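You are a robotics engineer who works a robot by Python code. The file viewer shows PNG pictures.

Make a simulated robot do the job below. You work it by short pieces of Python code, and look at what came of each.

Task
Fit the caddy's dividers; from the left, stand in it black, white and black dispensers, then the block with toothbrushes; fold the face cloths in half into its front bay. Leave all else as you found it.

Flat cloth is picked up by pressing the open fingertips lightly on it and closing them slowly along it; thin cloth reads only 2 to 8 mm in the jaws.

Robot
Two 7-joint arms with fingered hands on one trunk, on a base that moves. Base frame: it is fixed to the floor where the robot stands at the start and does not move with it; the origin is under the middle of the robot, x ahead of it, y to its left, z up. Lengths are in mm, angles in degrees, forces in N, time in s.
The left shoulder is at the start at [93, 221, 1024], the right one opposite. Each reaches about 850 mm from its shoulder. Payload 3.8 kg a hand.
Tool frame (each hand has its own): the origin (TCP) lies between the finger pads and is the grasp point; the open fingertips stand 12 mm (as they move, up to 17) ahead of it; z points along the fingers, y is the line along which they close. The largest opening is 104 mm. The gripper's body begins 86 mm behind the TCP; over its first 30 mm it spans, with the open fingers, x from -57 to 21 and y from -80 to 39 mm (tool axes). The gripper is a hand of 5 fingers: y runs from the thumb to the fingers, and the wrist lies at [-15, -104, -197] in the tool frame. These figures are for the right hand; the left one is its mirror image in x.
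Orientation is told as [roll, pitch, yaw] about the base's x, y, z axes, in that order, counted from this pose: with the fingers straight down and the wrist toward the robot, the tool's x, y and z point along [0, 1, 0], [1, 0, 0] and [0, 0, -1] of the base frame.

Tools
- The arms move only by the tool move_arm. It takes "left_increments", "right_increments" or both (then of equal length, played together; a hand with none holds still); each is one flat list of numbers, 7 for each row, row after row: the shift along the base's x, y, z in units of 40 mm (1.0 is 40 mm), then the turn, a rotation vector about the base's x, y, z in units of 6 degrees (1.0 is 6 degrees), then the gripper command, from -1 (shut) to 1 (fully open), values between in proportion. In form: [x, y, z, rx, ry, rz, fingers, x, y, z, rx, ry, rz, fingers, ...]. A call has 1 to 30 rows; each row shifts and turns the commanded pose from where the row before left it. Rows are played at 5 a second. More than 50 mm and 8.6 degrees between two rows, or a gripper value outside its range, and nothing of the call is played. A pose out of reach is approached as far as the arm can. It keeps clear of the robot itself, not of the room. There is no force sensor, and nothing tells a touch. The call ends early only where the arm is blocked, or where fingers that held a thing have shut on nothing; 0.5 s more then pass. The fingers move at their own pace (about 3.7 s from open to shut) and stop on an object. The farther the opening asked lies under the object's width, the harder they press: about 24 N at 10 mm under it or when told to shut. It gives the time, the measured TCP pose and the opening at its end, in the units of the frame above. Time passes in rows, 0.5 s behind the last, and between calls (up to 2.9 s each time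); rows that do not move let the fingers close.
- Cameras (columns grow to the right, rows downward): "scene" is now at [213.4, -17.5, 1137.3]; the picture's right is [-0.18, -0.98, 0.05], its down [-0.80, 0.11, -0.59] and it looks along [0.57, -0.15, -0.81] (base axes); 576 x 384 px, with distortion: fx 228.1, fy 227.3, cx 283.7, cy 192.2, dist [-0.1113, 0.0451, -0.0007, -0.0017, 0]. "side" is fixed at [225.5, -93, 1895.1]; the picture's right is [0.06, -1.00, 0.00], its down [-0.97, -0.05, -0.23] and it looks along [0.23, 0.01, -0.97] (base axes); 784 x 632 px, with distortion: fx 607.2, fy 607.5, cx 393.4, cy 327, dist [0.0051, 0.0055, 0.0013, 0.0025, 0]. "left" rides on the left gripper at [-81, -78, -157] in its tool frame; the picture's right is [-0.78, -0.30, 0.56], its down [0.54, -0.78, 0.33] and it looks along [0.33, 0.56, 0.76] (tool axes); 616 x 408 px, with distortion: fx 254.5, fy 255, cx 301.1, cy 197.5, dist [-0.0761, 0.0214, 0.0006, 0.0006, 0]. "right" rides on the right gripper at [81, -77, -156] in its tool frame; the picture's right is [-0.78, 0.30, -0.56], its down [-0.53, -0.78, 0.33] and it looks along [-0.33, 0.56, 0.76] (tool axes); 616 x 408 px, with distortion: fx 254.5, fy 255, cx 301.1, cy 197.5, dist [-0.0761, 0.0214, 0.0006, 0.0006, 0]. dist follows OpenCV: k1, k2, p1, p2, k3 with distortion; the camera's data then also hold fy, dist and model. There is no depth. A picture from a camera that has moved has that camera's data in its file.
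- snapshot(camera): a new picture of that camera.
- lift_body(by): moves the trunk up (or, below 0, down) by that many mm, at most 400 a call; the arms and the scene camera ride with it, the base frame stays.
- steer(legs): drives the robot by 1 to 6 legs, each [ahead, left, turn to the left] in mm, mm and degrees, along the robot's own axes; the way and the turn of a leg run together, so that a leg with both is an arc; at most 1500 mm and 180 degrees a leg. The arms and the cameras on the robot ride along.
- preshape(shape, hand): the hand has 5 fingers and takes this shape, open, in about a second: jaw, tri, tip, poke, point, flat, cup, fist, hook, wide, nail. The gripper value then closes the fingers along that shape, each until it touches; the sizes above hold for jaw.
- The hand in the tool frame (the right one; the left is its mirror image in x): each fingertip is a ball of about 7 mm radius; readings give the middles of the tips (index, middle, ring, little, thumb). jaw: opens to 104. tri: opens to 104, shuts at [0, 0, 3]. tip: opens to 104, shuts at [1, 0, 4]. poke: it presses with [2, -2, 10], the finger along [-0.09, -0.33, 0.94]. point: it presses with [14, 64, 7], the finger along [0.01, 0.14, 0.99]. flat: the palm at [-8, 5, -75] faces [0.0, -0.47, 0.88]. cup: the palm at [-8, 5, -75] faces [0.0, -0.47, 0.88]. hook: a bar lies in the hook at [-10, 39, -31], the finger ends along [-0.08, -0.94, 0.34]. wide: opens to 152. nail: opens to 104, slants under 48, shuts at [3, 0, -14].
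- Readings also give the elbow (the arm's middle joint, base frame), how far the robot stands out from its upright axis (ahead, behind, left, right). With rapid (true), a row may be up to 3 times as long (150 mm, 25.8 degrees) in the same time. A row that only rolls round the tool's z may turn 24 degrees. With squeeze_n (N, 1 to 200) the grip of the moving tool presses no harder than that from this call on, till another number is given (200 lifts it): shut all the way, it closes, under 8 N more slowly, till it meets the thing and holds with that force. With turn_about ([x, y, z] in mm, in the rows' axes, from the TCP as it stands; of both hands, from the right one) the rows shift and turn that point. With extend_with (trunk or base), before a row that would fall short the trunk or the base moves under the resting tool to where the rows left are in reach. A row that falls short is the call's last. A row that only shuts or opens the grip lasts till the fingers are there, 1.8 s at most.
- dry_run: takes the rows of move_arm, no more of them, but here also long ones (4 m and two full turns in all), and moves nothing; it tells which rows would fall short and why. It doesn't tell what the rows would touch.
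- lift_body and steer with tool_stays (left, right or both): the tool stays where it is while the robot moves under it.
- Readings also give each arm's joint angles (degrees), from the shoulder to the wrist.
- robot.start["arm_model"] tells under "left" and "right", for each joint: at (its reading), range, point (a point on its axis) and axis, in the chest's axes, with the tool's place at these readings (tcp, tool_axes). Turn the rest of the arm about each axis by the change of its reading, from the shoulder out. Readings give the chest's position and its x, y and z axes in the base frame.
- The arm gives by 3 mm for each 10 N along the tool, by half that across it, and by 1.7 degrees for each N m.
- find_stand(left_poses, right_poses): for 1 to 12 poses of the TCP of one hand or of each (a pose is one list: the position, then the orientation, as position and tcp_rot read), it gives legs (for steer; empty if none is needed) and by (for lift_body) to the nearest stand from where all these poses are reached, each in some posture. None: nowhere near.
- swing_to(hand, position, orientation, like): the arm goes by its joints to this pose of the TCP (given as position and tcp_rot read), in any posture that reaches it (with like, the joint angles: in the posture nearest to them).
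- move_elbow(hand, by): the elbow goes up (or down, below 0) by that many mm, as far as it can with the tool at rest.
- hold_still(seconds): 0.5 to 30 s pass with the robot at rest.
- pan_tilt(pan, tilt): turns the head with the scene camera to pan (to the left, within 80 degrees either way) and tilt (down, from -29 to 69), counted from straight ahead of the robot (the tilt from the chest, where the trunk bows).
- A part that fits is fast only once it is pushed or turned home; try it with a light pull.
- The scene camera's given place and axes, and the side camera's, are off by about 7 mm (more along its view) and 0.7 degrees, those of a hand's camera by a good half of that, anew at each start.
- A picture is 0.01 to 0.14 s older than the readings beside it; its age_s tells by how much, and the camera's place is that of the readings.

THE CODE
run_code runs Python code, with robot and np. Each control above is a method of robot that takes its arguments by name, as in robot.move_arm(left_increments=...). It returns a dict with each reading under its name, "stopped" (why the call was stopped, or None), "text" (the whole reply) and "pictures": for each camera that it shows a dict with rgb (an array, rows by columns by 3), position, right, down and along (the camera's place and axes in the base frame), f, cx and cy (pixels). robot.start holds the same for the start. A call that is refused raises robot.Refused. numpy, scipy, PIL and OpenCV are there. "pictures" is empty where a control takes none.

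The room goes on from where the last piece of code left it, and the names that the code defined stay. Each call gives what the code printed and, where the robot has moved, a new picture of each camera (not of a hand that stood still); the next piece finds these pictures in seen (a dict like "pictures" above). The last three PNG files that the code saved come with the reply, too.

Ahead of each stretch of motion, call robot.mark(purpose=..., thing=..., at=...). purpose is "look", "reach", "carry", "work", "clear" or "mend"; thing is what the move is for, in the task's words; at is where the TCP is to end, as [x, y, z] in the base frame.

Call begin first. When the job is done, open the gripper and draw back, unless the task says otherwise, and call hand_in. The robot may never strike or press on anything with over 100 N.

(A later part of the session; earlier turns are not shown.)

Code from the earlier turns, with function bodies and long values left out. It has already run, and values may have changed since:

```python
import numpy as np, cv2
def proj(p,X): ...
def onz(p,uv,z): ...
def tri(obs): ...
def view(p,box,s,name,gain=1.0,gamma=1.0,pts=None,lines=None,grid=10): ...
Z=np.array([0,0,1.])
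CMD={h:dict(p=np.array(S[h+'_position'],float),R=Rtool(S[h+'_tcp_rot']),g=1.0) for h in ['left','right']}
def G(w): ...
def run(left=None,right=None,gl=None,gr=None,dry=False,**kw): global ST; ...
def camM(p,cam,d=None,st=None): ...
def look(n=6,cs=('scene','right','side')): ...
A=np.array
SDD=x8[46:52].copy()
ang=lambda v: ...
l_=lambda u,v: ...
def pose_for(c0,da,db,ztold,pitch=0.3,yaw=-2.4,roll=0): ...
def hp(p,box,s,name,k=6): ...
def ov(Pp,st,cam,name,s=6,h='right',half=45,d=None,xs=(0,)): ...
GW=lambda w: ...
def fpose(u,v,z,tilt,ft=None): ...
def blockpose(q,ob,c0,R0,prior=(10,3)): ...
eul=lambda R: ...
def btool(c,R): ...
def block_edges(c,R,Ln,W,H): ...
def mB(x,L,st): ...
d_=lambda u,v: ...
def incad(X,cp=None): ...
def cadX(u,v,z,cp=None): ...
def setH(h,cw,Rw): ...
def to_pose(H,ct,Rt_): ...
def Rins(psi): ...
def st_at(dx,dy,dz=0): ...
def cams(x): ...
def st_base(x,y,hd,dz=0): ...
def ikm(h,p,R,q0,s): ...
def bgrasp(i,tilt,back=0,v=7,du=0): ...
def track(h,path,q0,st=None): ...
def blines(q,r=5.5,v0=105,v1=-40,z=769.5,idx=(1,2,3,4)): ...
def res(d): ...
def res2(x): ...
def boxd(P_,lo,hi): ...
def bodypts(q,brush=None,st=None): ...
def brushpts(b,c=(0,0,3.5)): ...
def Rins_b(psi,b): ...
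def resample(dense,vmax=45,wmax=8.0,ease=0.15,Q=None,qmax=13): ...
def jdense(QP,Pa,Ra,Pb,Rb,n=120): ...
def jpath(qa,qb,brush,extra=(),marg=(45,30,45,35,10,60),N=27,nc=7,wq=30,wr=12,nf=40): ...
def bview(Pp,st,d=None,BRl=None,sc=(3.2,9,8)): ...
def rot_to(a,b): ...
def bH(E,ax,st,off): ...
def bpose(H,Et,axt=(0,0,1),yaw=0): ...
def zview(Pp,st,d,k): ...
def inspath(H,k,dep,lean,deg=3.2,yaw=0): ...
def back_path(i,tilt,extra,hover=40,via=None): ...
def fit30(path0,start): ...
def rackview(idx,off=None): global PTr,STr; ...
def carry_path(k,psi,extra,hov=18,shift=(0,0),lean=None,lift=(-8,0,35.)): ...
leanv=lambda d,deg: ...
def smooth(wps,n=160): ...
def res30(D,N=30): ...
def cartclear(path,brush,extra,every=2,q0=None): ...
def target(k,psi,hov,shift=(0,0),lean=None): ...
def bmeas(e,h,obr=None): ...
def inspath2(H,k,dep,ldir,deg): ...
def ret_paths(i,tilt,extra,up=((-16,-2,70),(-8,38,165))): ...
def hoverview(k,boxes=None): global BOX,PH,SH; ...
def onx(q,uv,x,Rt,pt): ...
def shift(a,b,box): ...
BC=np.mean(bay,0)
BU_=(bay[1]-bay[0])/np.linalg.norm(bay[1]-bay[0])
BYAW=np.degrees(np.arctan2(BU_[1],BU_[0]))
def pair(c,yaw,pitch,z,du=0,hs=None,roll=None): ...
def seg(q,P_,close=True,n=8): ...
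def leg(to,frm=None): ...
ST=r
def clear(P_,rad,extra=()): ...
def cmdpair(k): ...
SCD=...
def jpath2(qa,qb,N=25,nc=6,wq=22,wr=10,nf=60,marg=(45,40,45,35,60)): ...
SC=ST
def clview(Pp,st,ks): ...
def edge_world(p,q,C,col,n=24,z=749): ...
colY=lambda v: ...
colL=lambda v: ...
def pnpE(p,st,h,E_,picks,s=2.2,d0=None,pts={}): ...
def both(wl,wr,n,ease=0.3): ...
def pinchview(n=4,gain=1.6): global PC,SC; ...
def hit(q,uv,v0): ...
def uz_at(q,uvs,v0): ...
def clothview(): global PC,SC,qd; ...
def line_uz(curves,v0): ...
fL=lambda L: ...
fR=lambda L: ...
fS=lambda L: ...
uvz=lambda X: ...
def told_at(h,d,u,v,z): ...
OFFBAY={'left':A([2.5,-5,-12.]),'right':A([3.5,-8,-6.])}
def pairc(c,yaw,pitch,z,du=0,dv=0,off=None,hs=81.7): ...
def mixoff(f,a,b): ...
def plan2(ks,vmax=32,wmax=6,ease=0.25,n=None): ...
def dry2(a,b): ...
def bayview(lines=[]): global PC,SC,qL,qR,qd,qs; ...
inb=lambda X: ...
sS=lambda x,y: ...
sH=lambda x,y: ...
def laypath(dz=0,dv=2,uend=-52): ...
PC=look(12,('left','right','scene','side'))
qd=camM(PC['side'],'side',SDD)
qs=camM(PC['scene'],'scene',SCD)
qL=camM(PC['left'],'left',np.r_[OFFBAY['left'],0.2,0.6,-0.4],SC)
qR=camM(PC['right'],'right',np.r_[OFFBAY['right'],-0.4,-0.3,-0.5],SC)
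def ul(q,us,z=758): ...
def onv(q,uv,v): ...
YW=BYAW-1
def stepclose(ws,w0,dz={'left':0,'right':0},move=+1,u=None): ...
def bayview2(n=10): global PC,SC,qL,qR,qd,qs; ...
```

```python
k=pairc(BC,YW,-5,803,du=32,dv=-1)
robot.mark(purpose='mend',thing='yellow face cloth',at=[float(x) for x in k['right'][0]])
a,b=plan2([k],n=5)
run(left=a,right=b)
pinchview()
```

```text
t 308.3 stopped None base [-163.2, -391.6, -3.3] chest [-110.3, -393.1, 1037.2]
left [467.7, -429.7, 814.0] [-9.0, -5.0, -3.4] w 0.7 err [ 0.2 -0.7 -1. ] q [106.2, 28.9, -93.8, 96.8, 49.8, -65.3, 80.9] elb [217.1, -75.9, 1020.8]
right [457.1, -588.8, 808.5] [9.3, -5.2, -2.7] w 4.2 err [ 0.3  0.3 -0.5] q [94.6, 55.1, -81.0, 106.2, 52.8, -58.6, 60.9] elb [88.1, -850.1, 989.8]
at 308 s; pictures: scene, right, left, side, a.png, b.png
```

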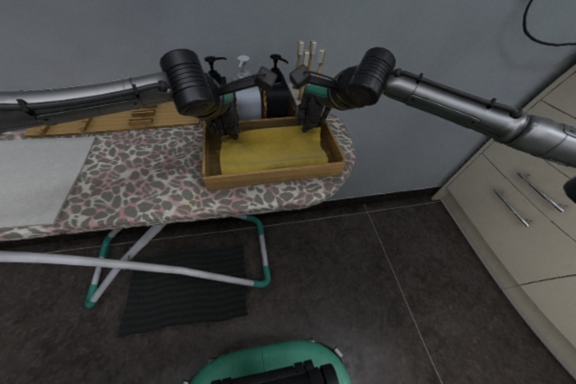

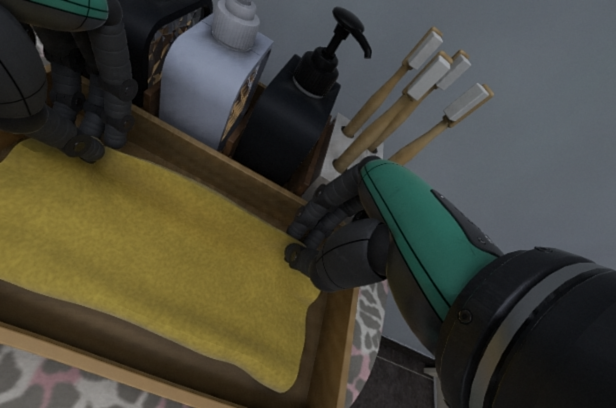

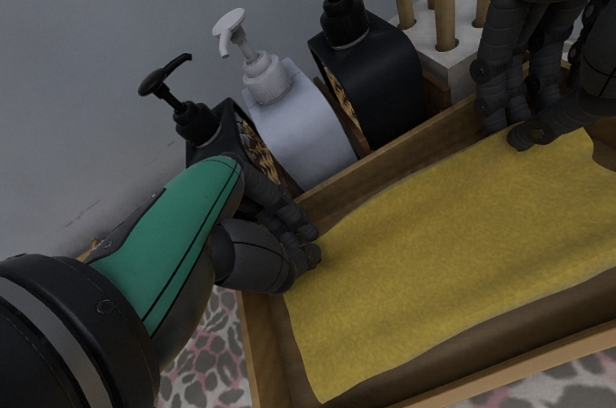

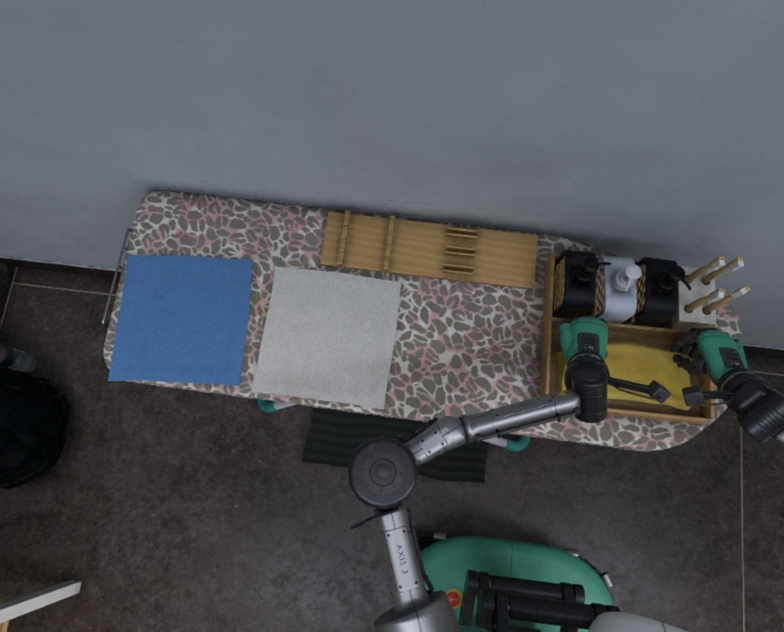

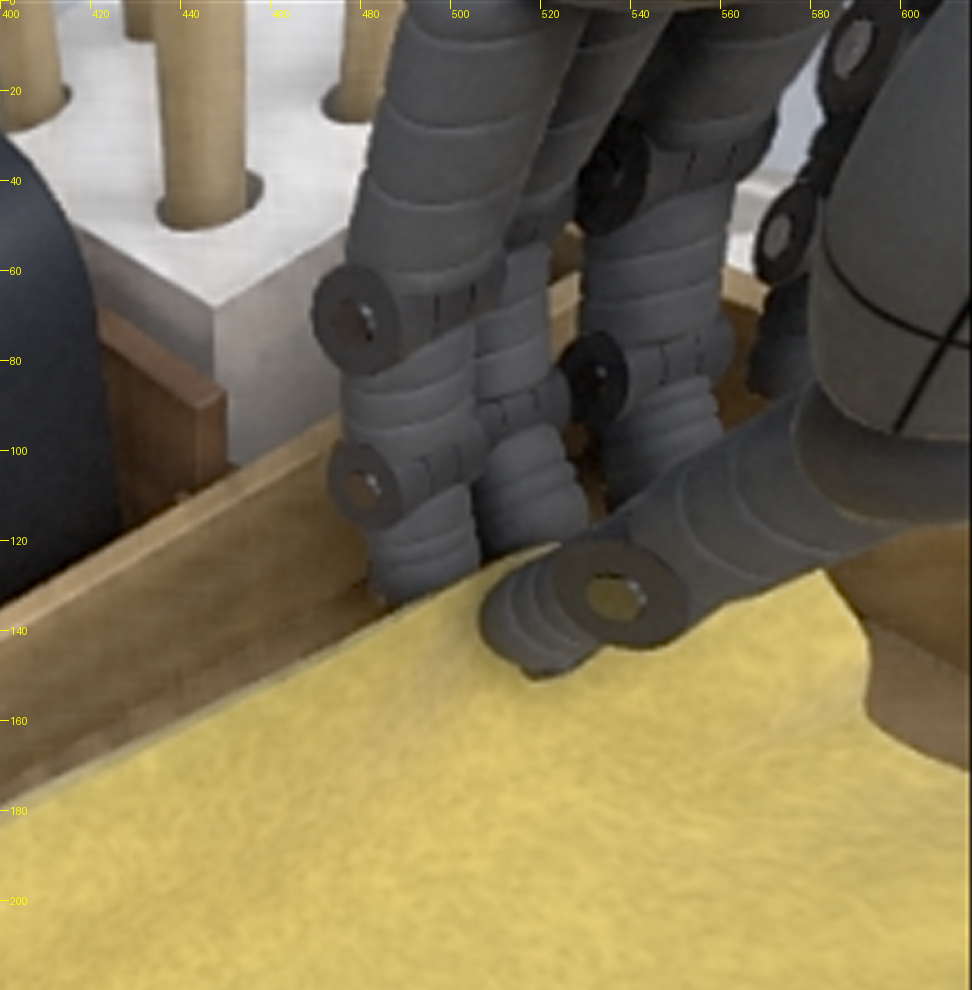

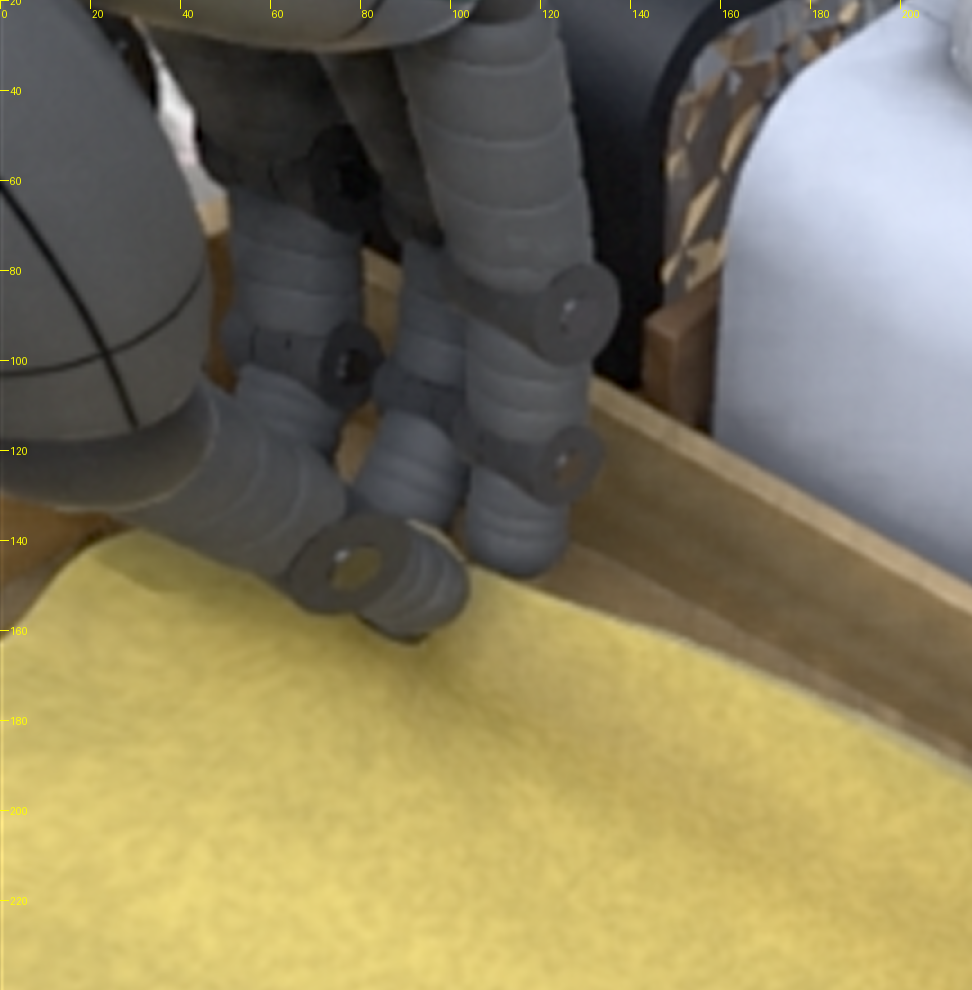

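```python
ks=[pairc(BC,YW,-12,880,du=44,dv=0),pairc(BC,BYAW,-18,988,du=55,dv=1)]
a,b=plan2(ks,vmax=24); print(len(a))
r=run(left=a,right=b,dry=True)
robot.mark(purpose='mend',thing='yellow face cloth',at=[float(x) for x in ks[-1]['right'][0]])
run(left=a,right=b)
bayview()
```

```text
11
every row is in reach
left fingertips at the last pose, as now bent (base frame): [[500.0, -435.0, 999.0], [498.0, -418.0, 997.0], [495.0, -401.0, 995.0], [493.0, -384.0, 1007.0], [484.0, -429.0, 996.0]]
right fingertips at the last pose, as now bent (base frame): [[492.0, -581.0, 994.0], [492.0, -599.0, 991.0], [486.0, -614.0, 990.0], [483.0, -631.0, 1001.0], [476.0, -586.0, 989.0]]
t 311.3 stopped None base [-163.2, -391.6, -3.3] chest [-110.3, -393.1, 1037.5]
left [489.3, -428.2, 999.8] [-8.8, -17.9, -2.8] w 0.7 err [ 0.2 -0.9 -0.2] q [120.8, 28.8, -86.0, 96.5, 54.1, -72.5, 75.5] elb [209.1, -76.2, 1093.2]
right [481.5, -587.2, 993.3] [9.5, -18.2, -2.0] w 4.0 err [ 0.2  0.4 -0.7] q [108.1, 53.7, -72.0, 105.6, 58.2, -65.9, 55.5] elb [95.9, -846.1, 1038.9]
at 314 s; pictures: scene, right, left, side, c.png, a.png, b.png
```

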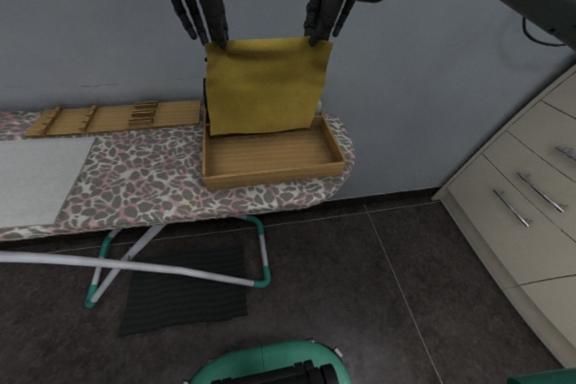

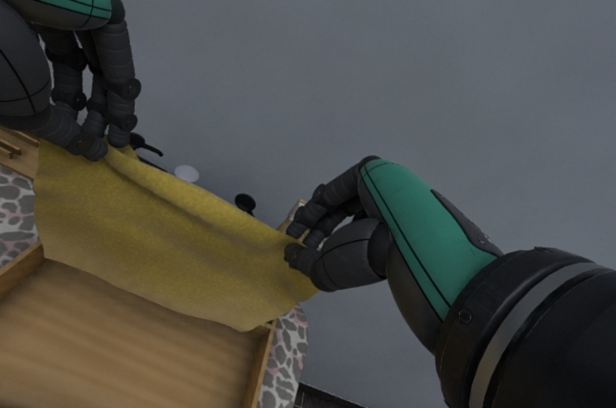

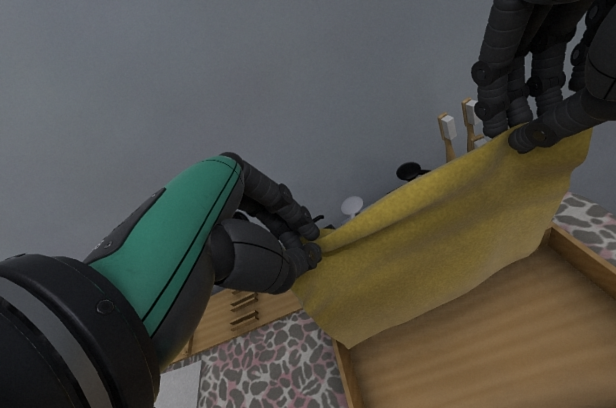

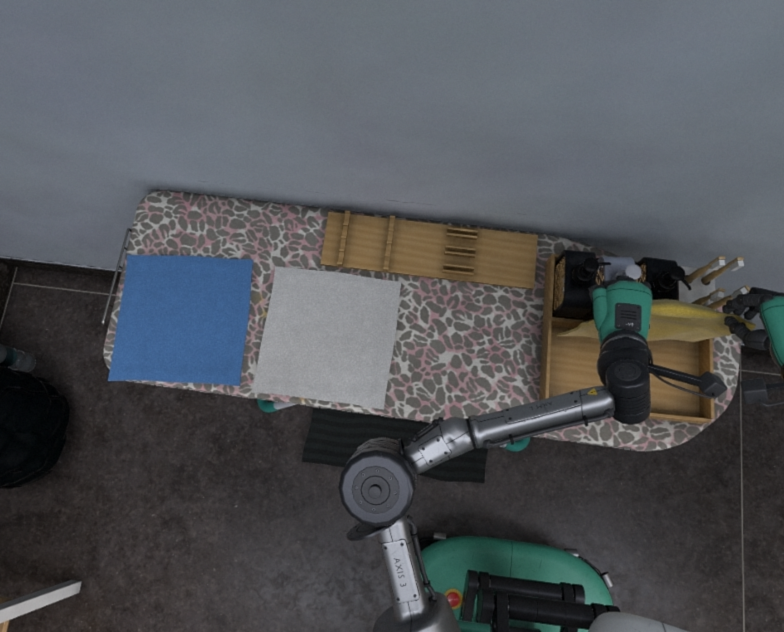

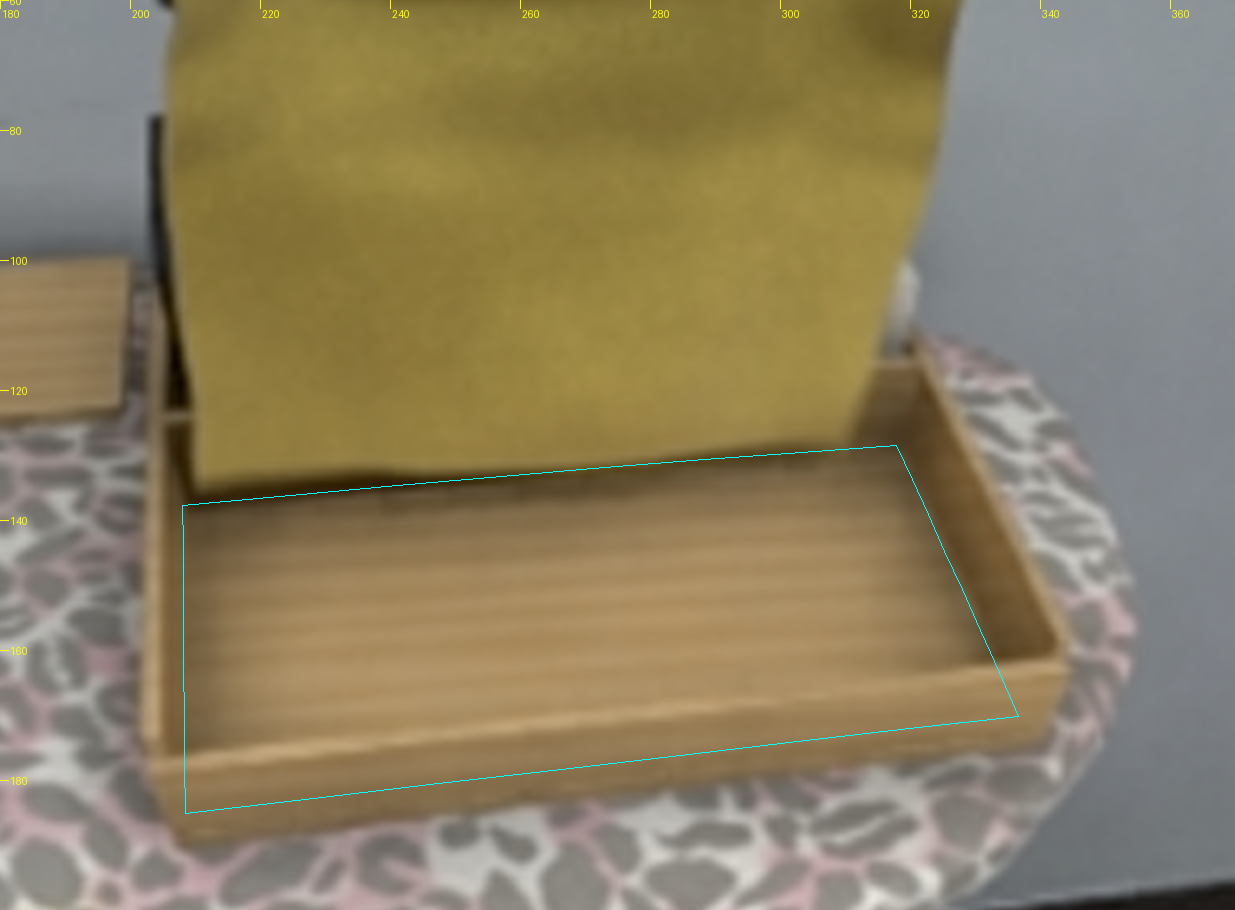

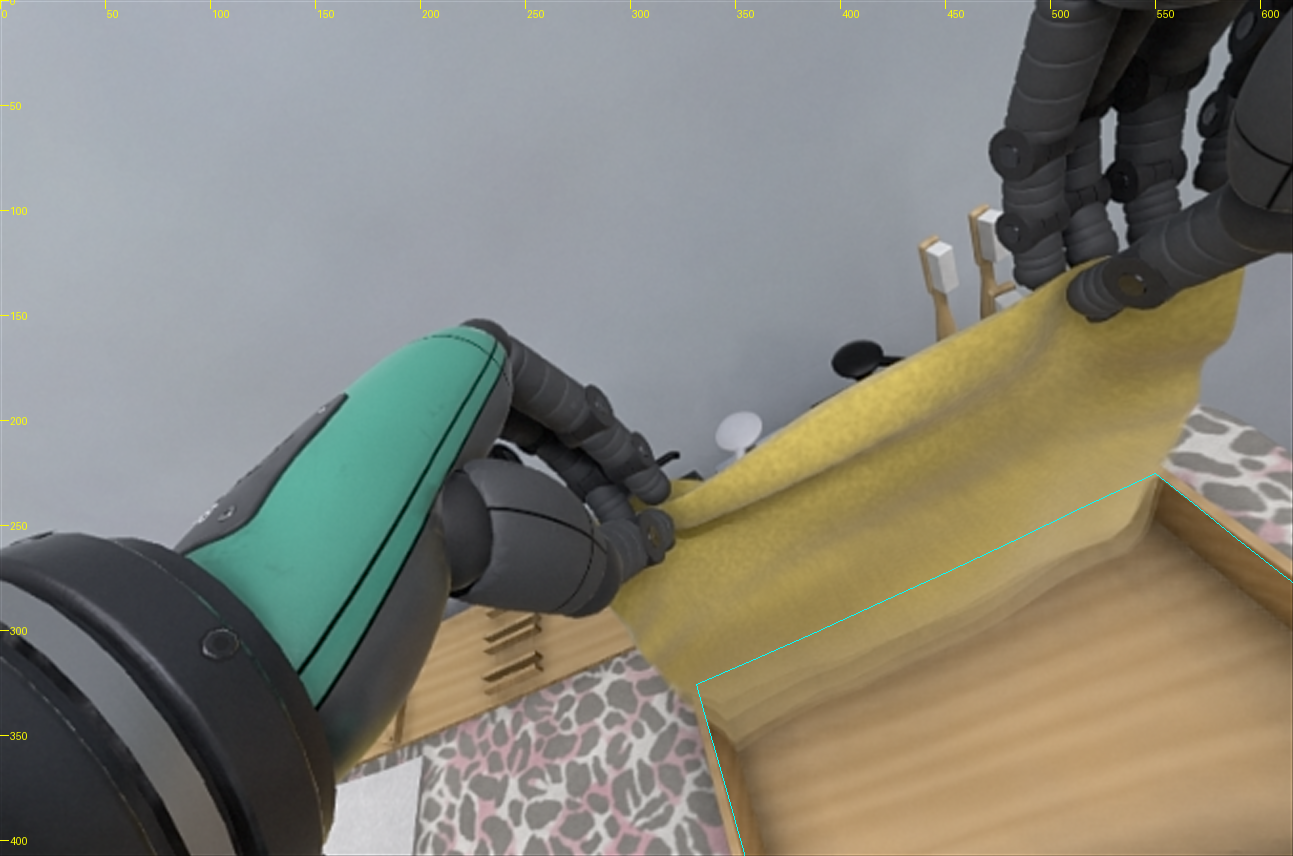

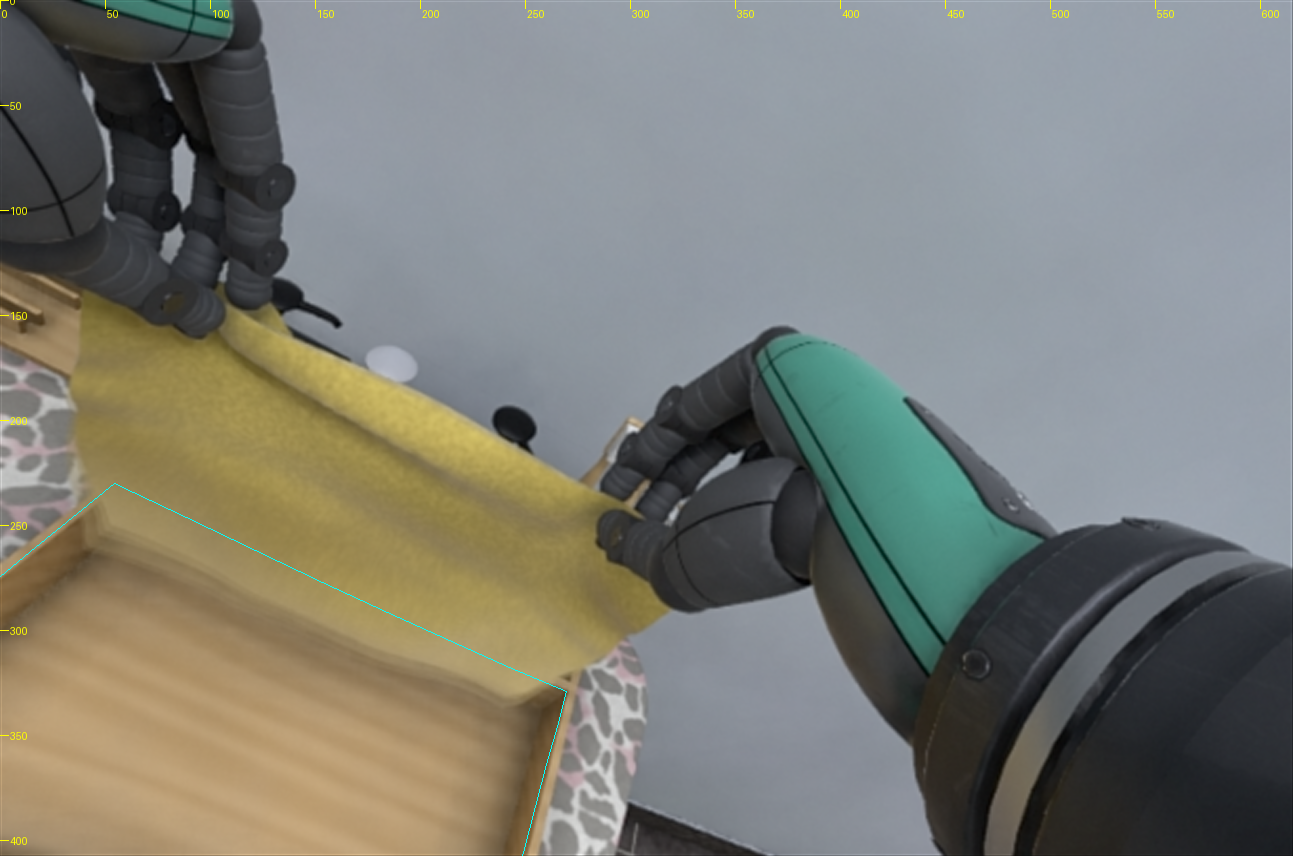

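```python
PC=look(1,('left','right','scene','side')); qd=camM(PC['side'],'side',SDD); qs=camM(PC['scene'],'scene',SCD); SC=ST
qL=camM(PC['left'],'left',np.r_[OFFBAY['left'],0.2,0.6,-0.4],SC); qR=camM(PC['right'],'right',np.r_[OFFBAY['right'],-0.4,-0.3,-0.5],SC)
view(qs,(180,20,370,160),6,'c.png',gain=1.4,gamma=0.8,grid=20)
view(qL,(300,160,616,408),3.5,'a.png',gain=1.7,gamma=0.9,grid=20); view(qR,(0,160,316,408),3.5,'b.png',gain=1.7,gamma=0.9,grid=20)
```

```text
at 315 s; pictures: c.png, a.png, b.png
```

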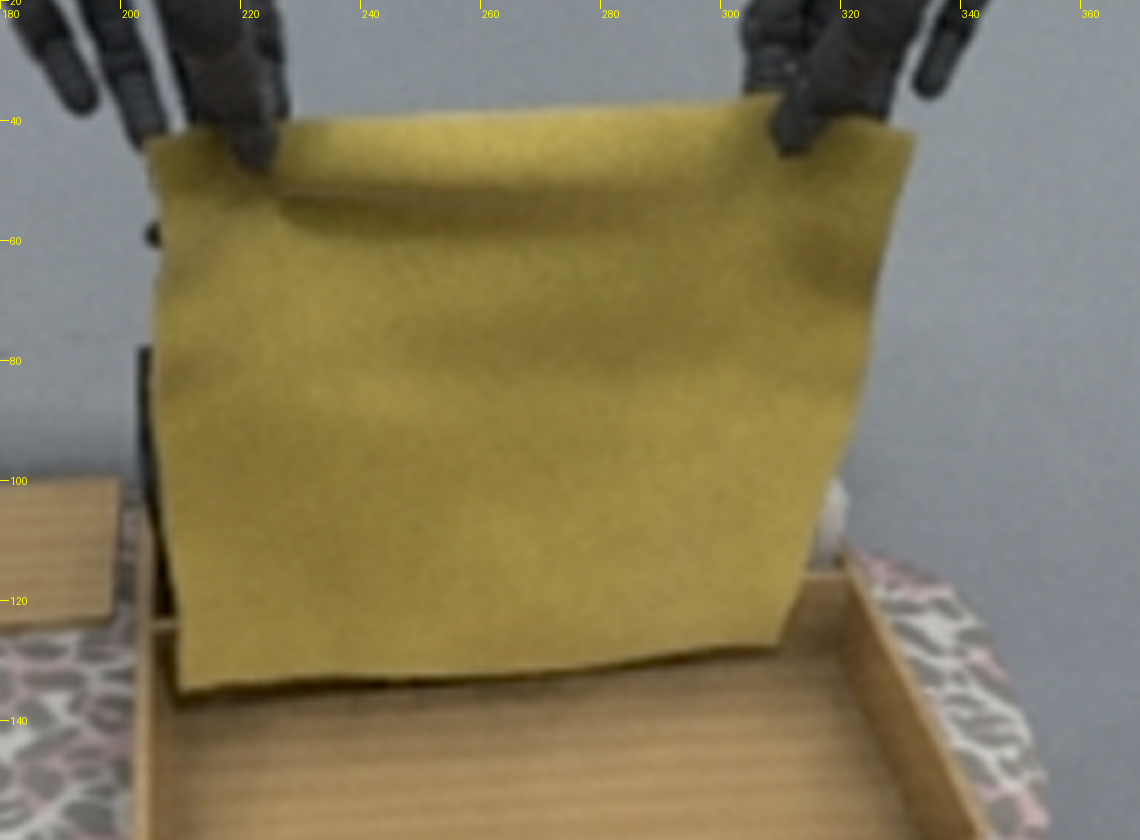

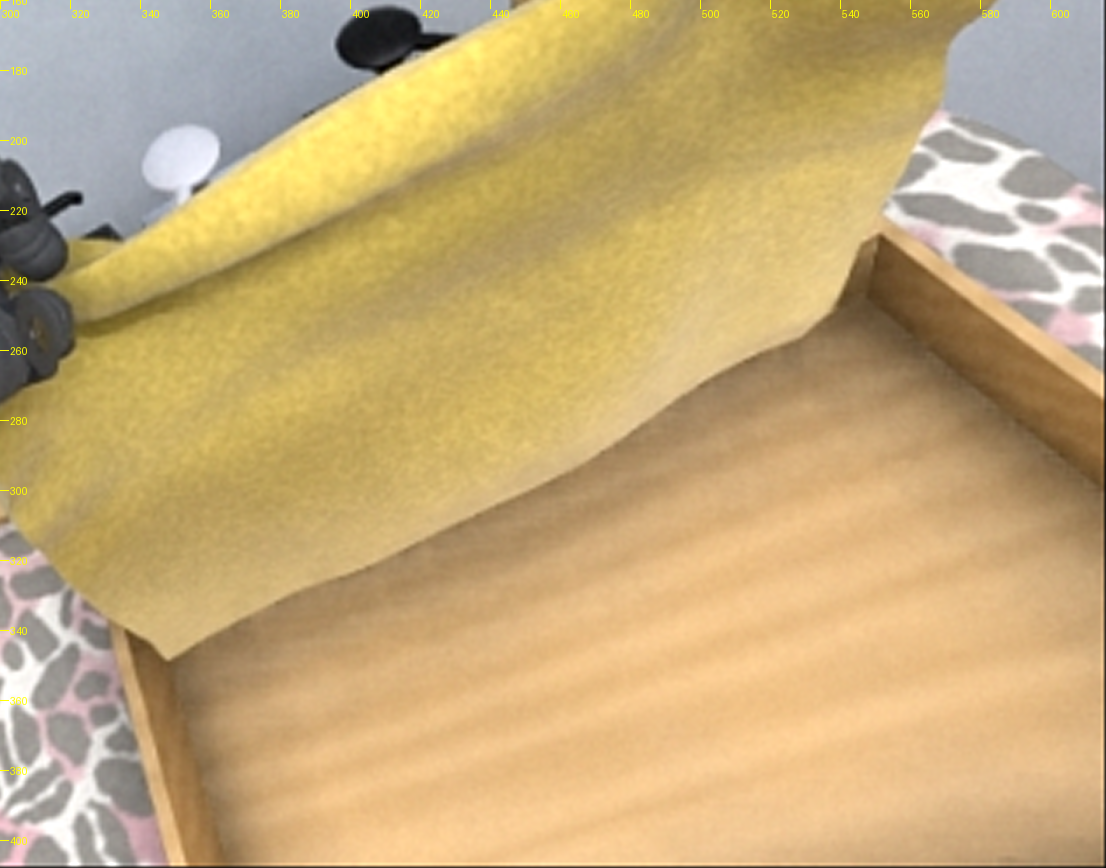

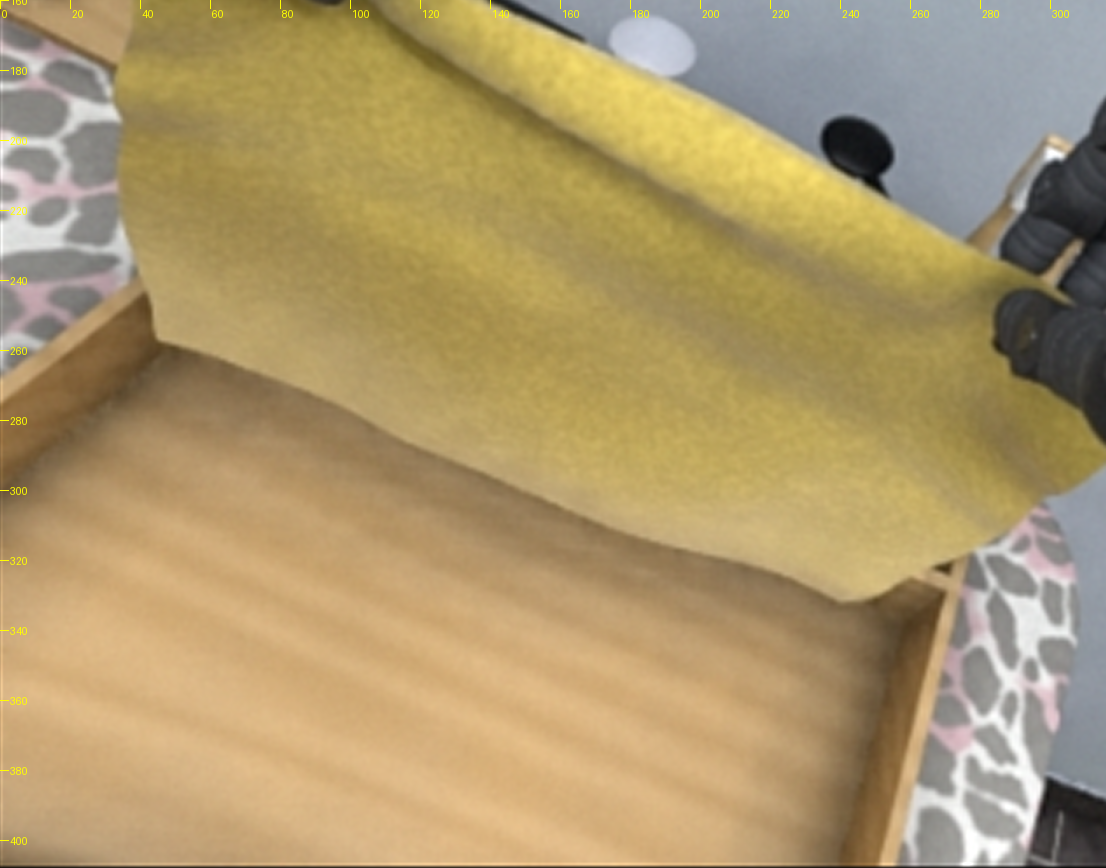

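```python
X,e=tri([(qs,A((180+181/6,20+691/6))),(qL,A((300+168/3.5,160+659/3.5))),(qR,A((157/3.5,160+340/3.5)))]); print('L',inb(X),e)
X,e=tri([(qs,A((180+778/6,20+646/6))),(qL,A((300+835/3.5,160+312/3.5))),(qR,A((880/3.5,160+598/3.5)))]); print('R',inb(X),e)
X,e=tri([(qs,A((180+778/6,20+646/6))),(qL,A((300+835/3.5,160+312/3.5)))]); print('R',inb(X),e, proj(qR,X)*3.5-[0,560])
for h in ('left','right'): print(h,inb(A(ST[h+'_position'])+OFFBAY[h]))
```

```text
L [47.7, 133.5, 783.9] [array([0.3, 0.2]), array([ 0.1, -1.6]), array([-2.4,  0.3])]
R [74.7, -126.1, 760.7] [array([ 2.4, -0.6]), array([-5.1, -1.5]), array([-3.2,  1.9])]
R [68.2, -121.4, 766.3] [array([ 1.7, -0.5]), array([-3.9,  2.1])] [[858.7 612.1]]
left [55.2, 81.8, 987.8]
right [55.2, -80.3, 987.3]
at 315 s; pictures: none, as the robot has not moved
```

```python
ks=[pairc(BC,BYAW,-18,976,du=60,dv=-4),pairc(BC,BYAW,-18,962,du=50,dv=-5),pairc(BC,BYAW,-15,935,du=20,dv=-5),pairc(BC,BYAW,-12,900,du=-15,dv=-5)]
a,b=plan2(ks,vmax=14); print(len(a))
robot.mark(purpose='mend',thing='yellow face cloth',at=[float(x) for x in ks[-1]['right'][0]])
run(left=a,right=b)
bayview()
```

```text
13
t 318.2 stopped None base [-163.2, -391.6, -3.3] chest [-110.6, -392.8, 1037.9]
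left [419.8, -430.4, 911.2] [-8.9, -11.7, -2.5] w 0.7 err [ 0.8 -0.  -0.8] q [114.4, 32.5, -89.1, 111.3, 50.4, -76.9, 86.9] elb [208.0, -57.9, 1062.1]
right [411.8, -590.1, 904.2] [9.6, -12.2, -1.9] w 4.0 err [ 0.7  0.5 -1.8] q [100.5, 64.4, -75.3, 121.5, 55.1, -64.5, 63.4] elb [51.0, -875.9, 1017.2]
at 318 s; pictures: scene, right, left, side, c.png, a.png, b.png
```

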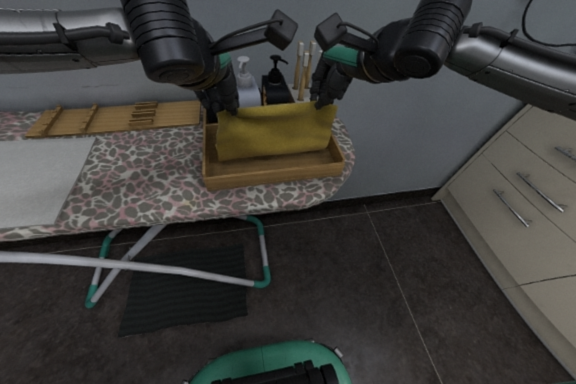

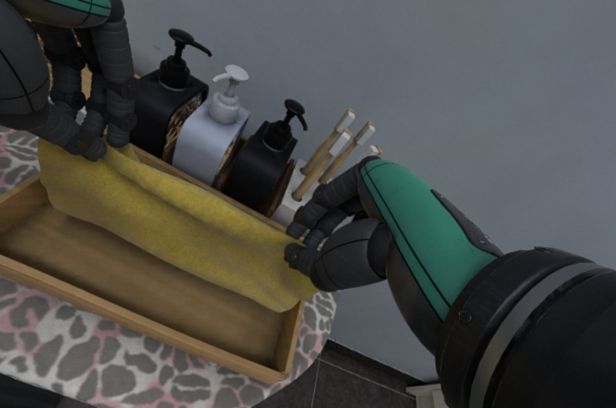

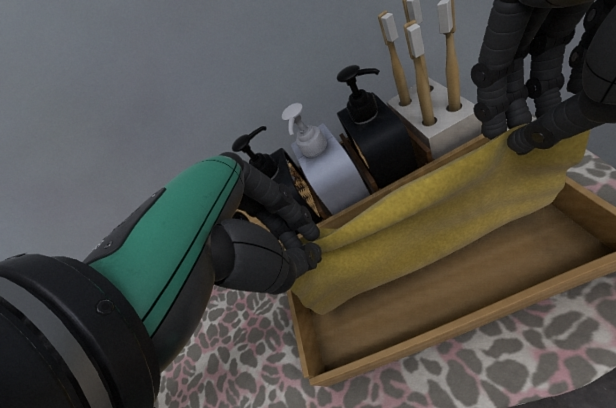

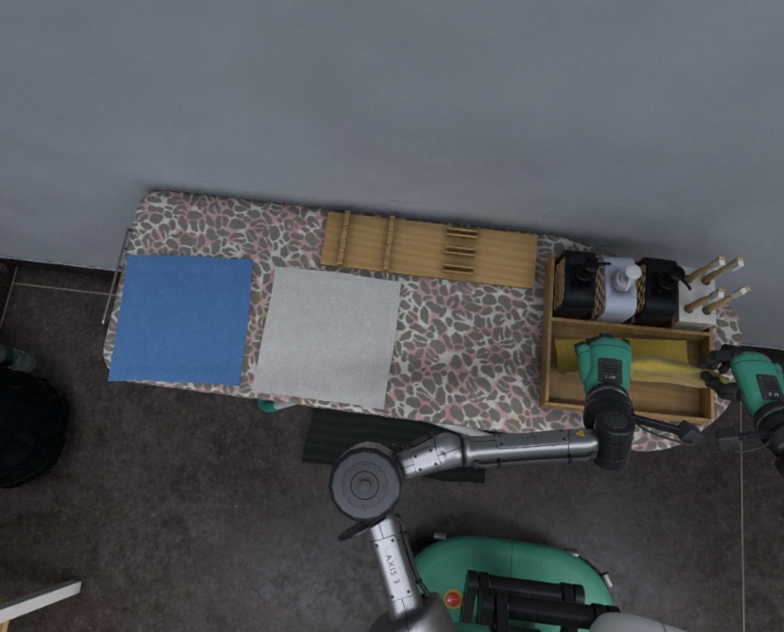

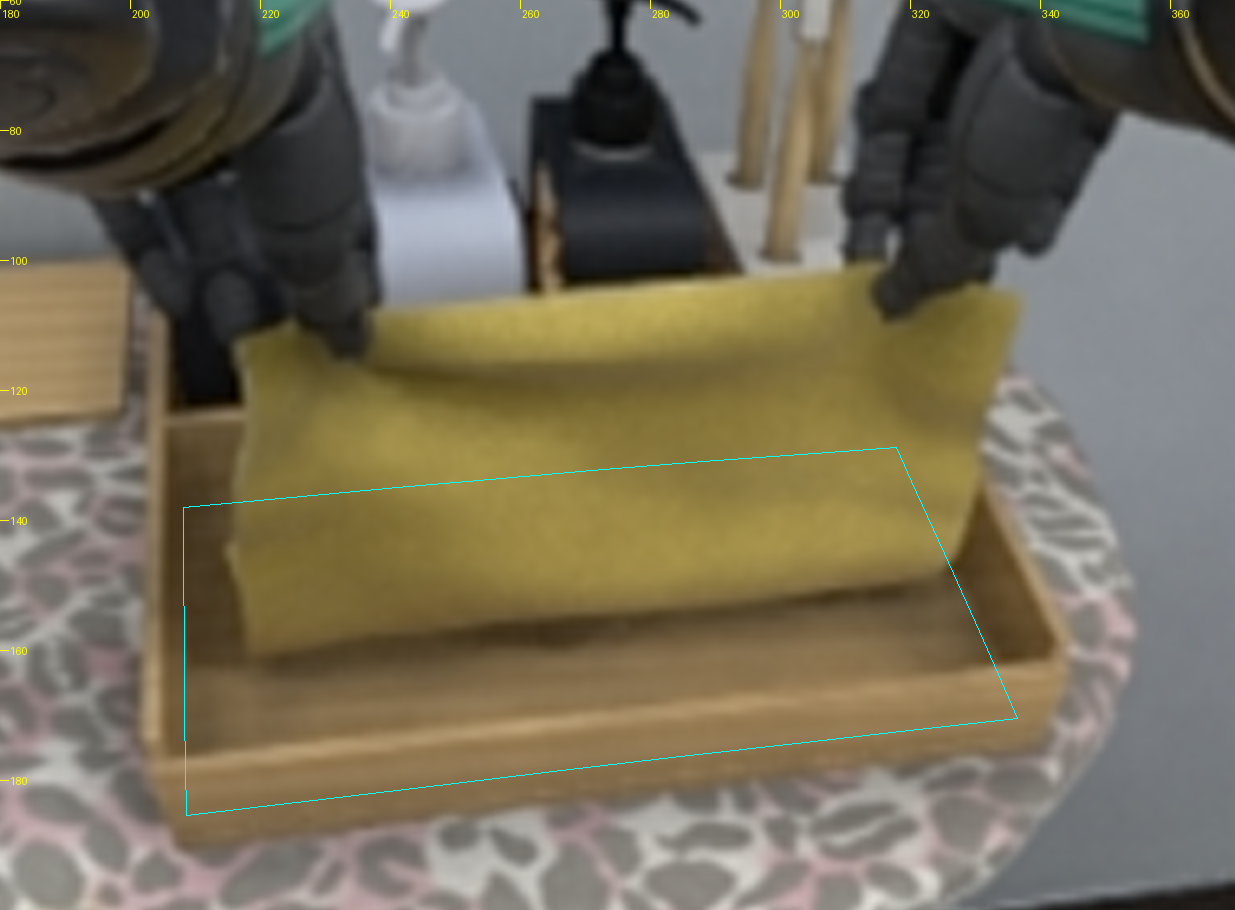

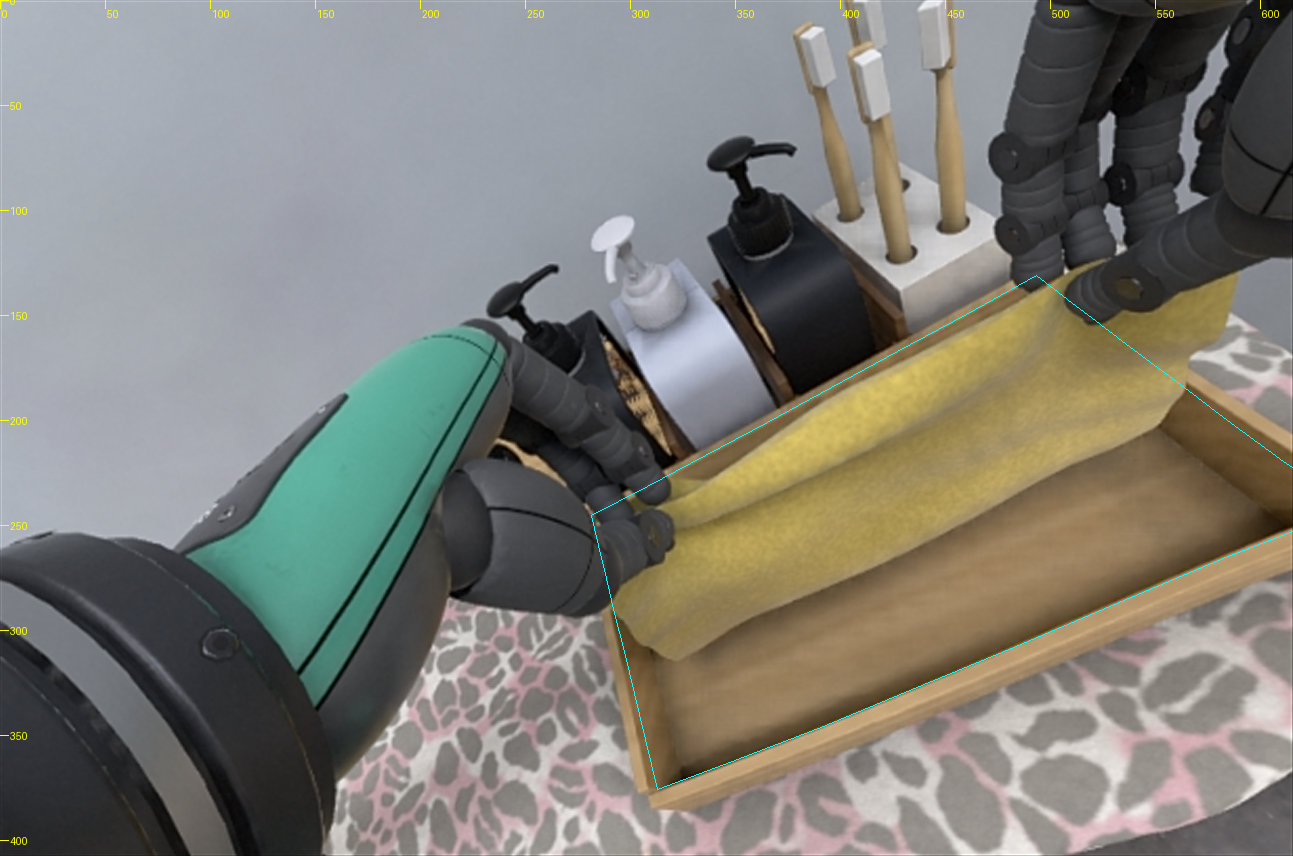

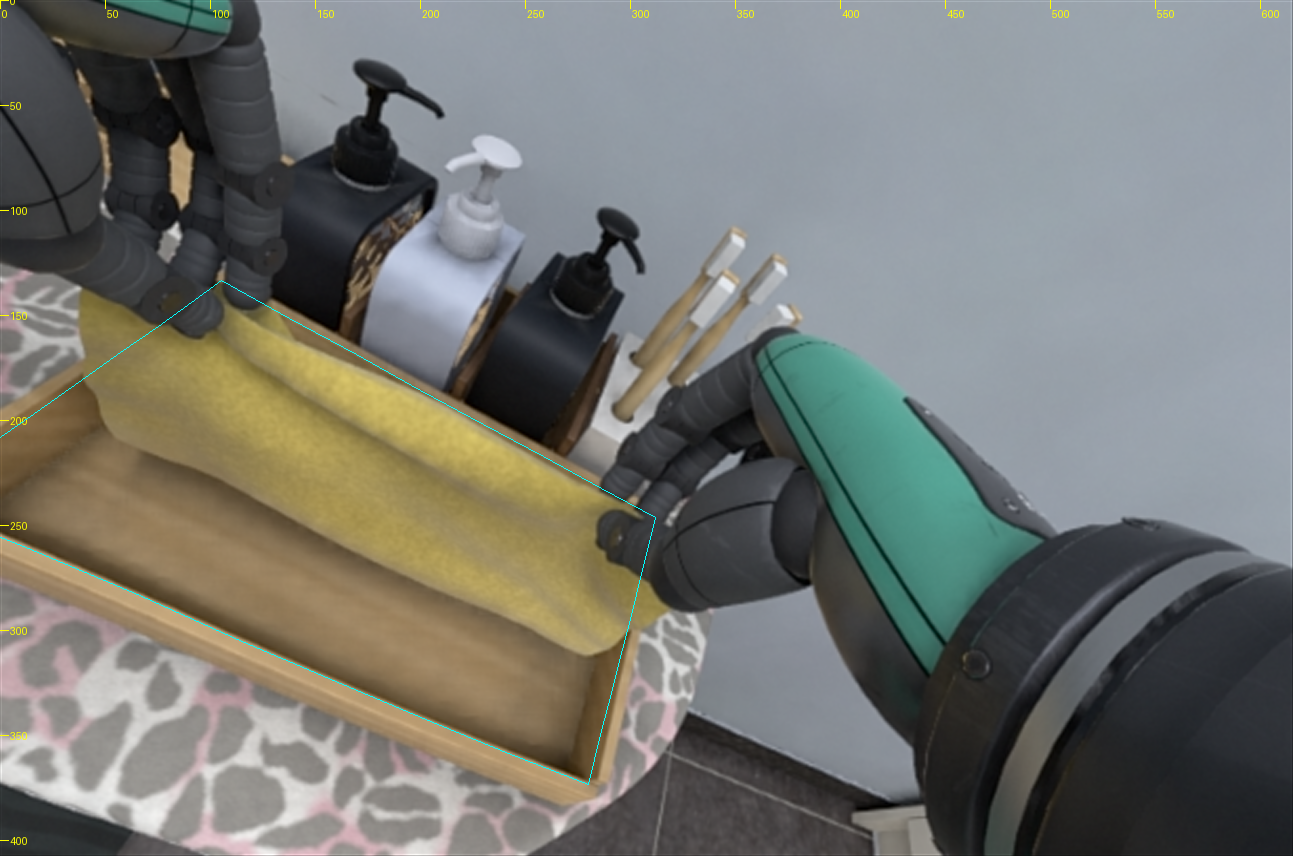

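```python
PC=look(8,('side',)); qd=camM(PC['side'],'side',SDD)
view(qd,(535,310,725,430),6.5,'c.png',gain=1.5,gamma=0.8,grid=10)
```

```text
at 318 s; pictures: c.png
```

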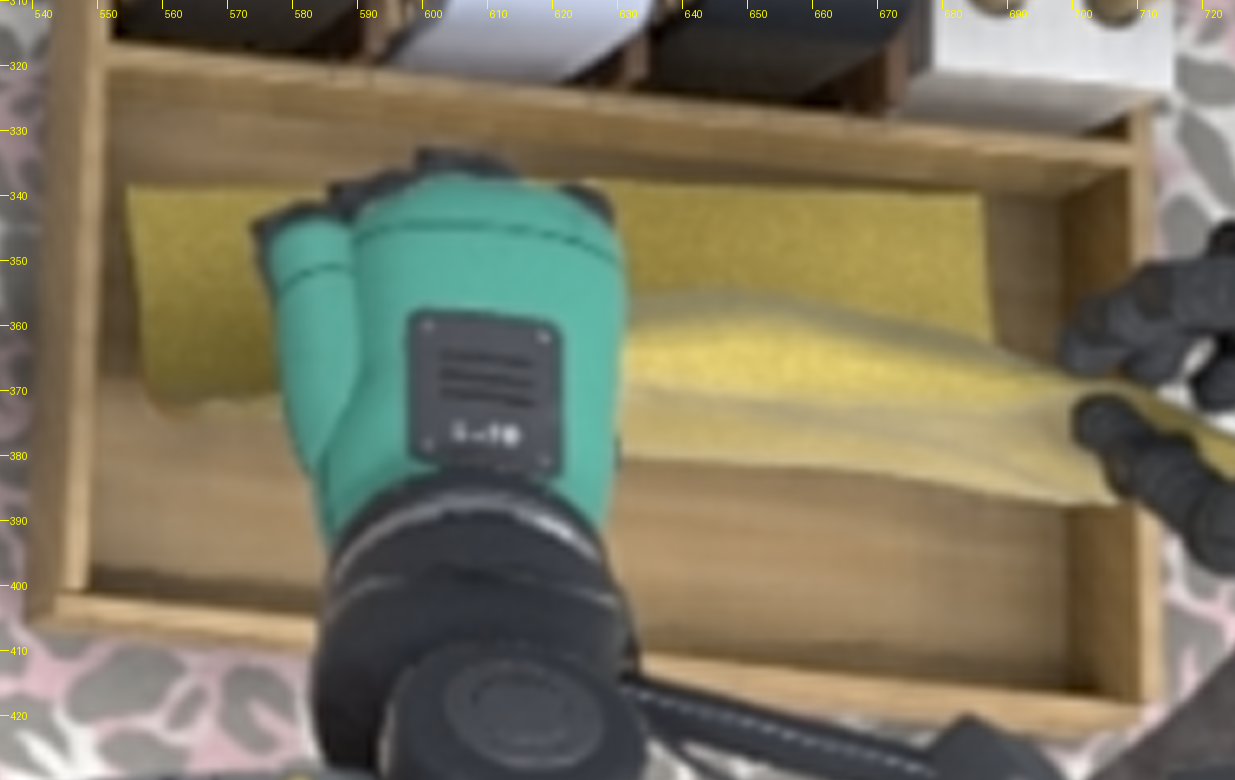

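```python
def bu(uv,z=756,q=None): return inb(onz(q or qd,uv,z))
print(bu((554.7,338.5)),bu((685.8,339.8)),bu((630,337.6)))
ks=[pairc(BC,BYAW,-15,880,du=-45,dv=-5),pairc(BC,BYAW-1.5,-18,868,du=-80,dv=-5)]
a,b=plan2(ks,vmax=18); print(len(a))
run(left=a,right=b,dry=True)
robot.mark(purpose='mend',thing='yellow face cloth',at=[float(x) for x in ks[-1]['right'][0]])
run(left=a,right=b)
PC=look(5,('side',)); qd=camM(PC['side'],'side',SDD)
view(qd,(535,310,725,430),6.5,'c.png',gain=1.5,gamma=0.8,grid=10)
```

```text
[49.8, 128.0, 756.0] [72.7, -119.9, 756.0] [66.2, -14.6, 756.0]
6
every row is in reach
left fingertips at the last pose, as now bent (base frame): [[367.0, -434.0, 879.0], [366.0, -416.0, 876.0], [362.0, -400.0, 875.0], [361.0, -382.0, 886.0], [351.0, -428.0, 876.0]]
right fingertips at the last pose, as now bent (base frame): [[355.0, -579.0, 874.0], [354.0, -597.0, 870.0], [348.0, -612.0, 870.0], [345.0, -629.0, 880.0], [338.0, -584.0, 869.0]]
t 319.8 stopped None base [-163.2, -391.6, -3.3] chest [-110.2, -393.1, 1036.9]
left [357.0, -426.0, 879.4] [-8.9, -17.8, -4.0] w 0.7 err [ 0.9 -0.3 -0.6] q [112.6, 36.3, -94.1, 128.2, 37.6, -81.9, 98.8] elb [201.1, -41.0, 1049.0]
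right [344.4, -585.3, 872.6] [9.4, -18.0, -3.3] w 4.0 err [ 0.4  0.4 -1.4] q [93.7, 75.1, -76.9, 140.3, 38.7, -64.0, 77.3] elb [-0.1, -896.1, 1009.2]
at 320 s; pictures: scene, right, left, side, c.png
```

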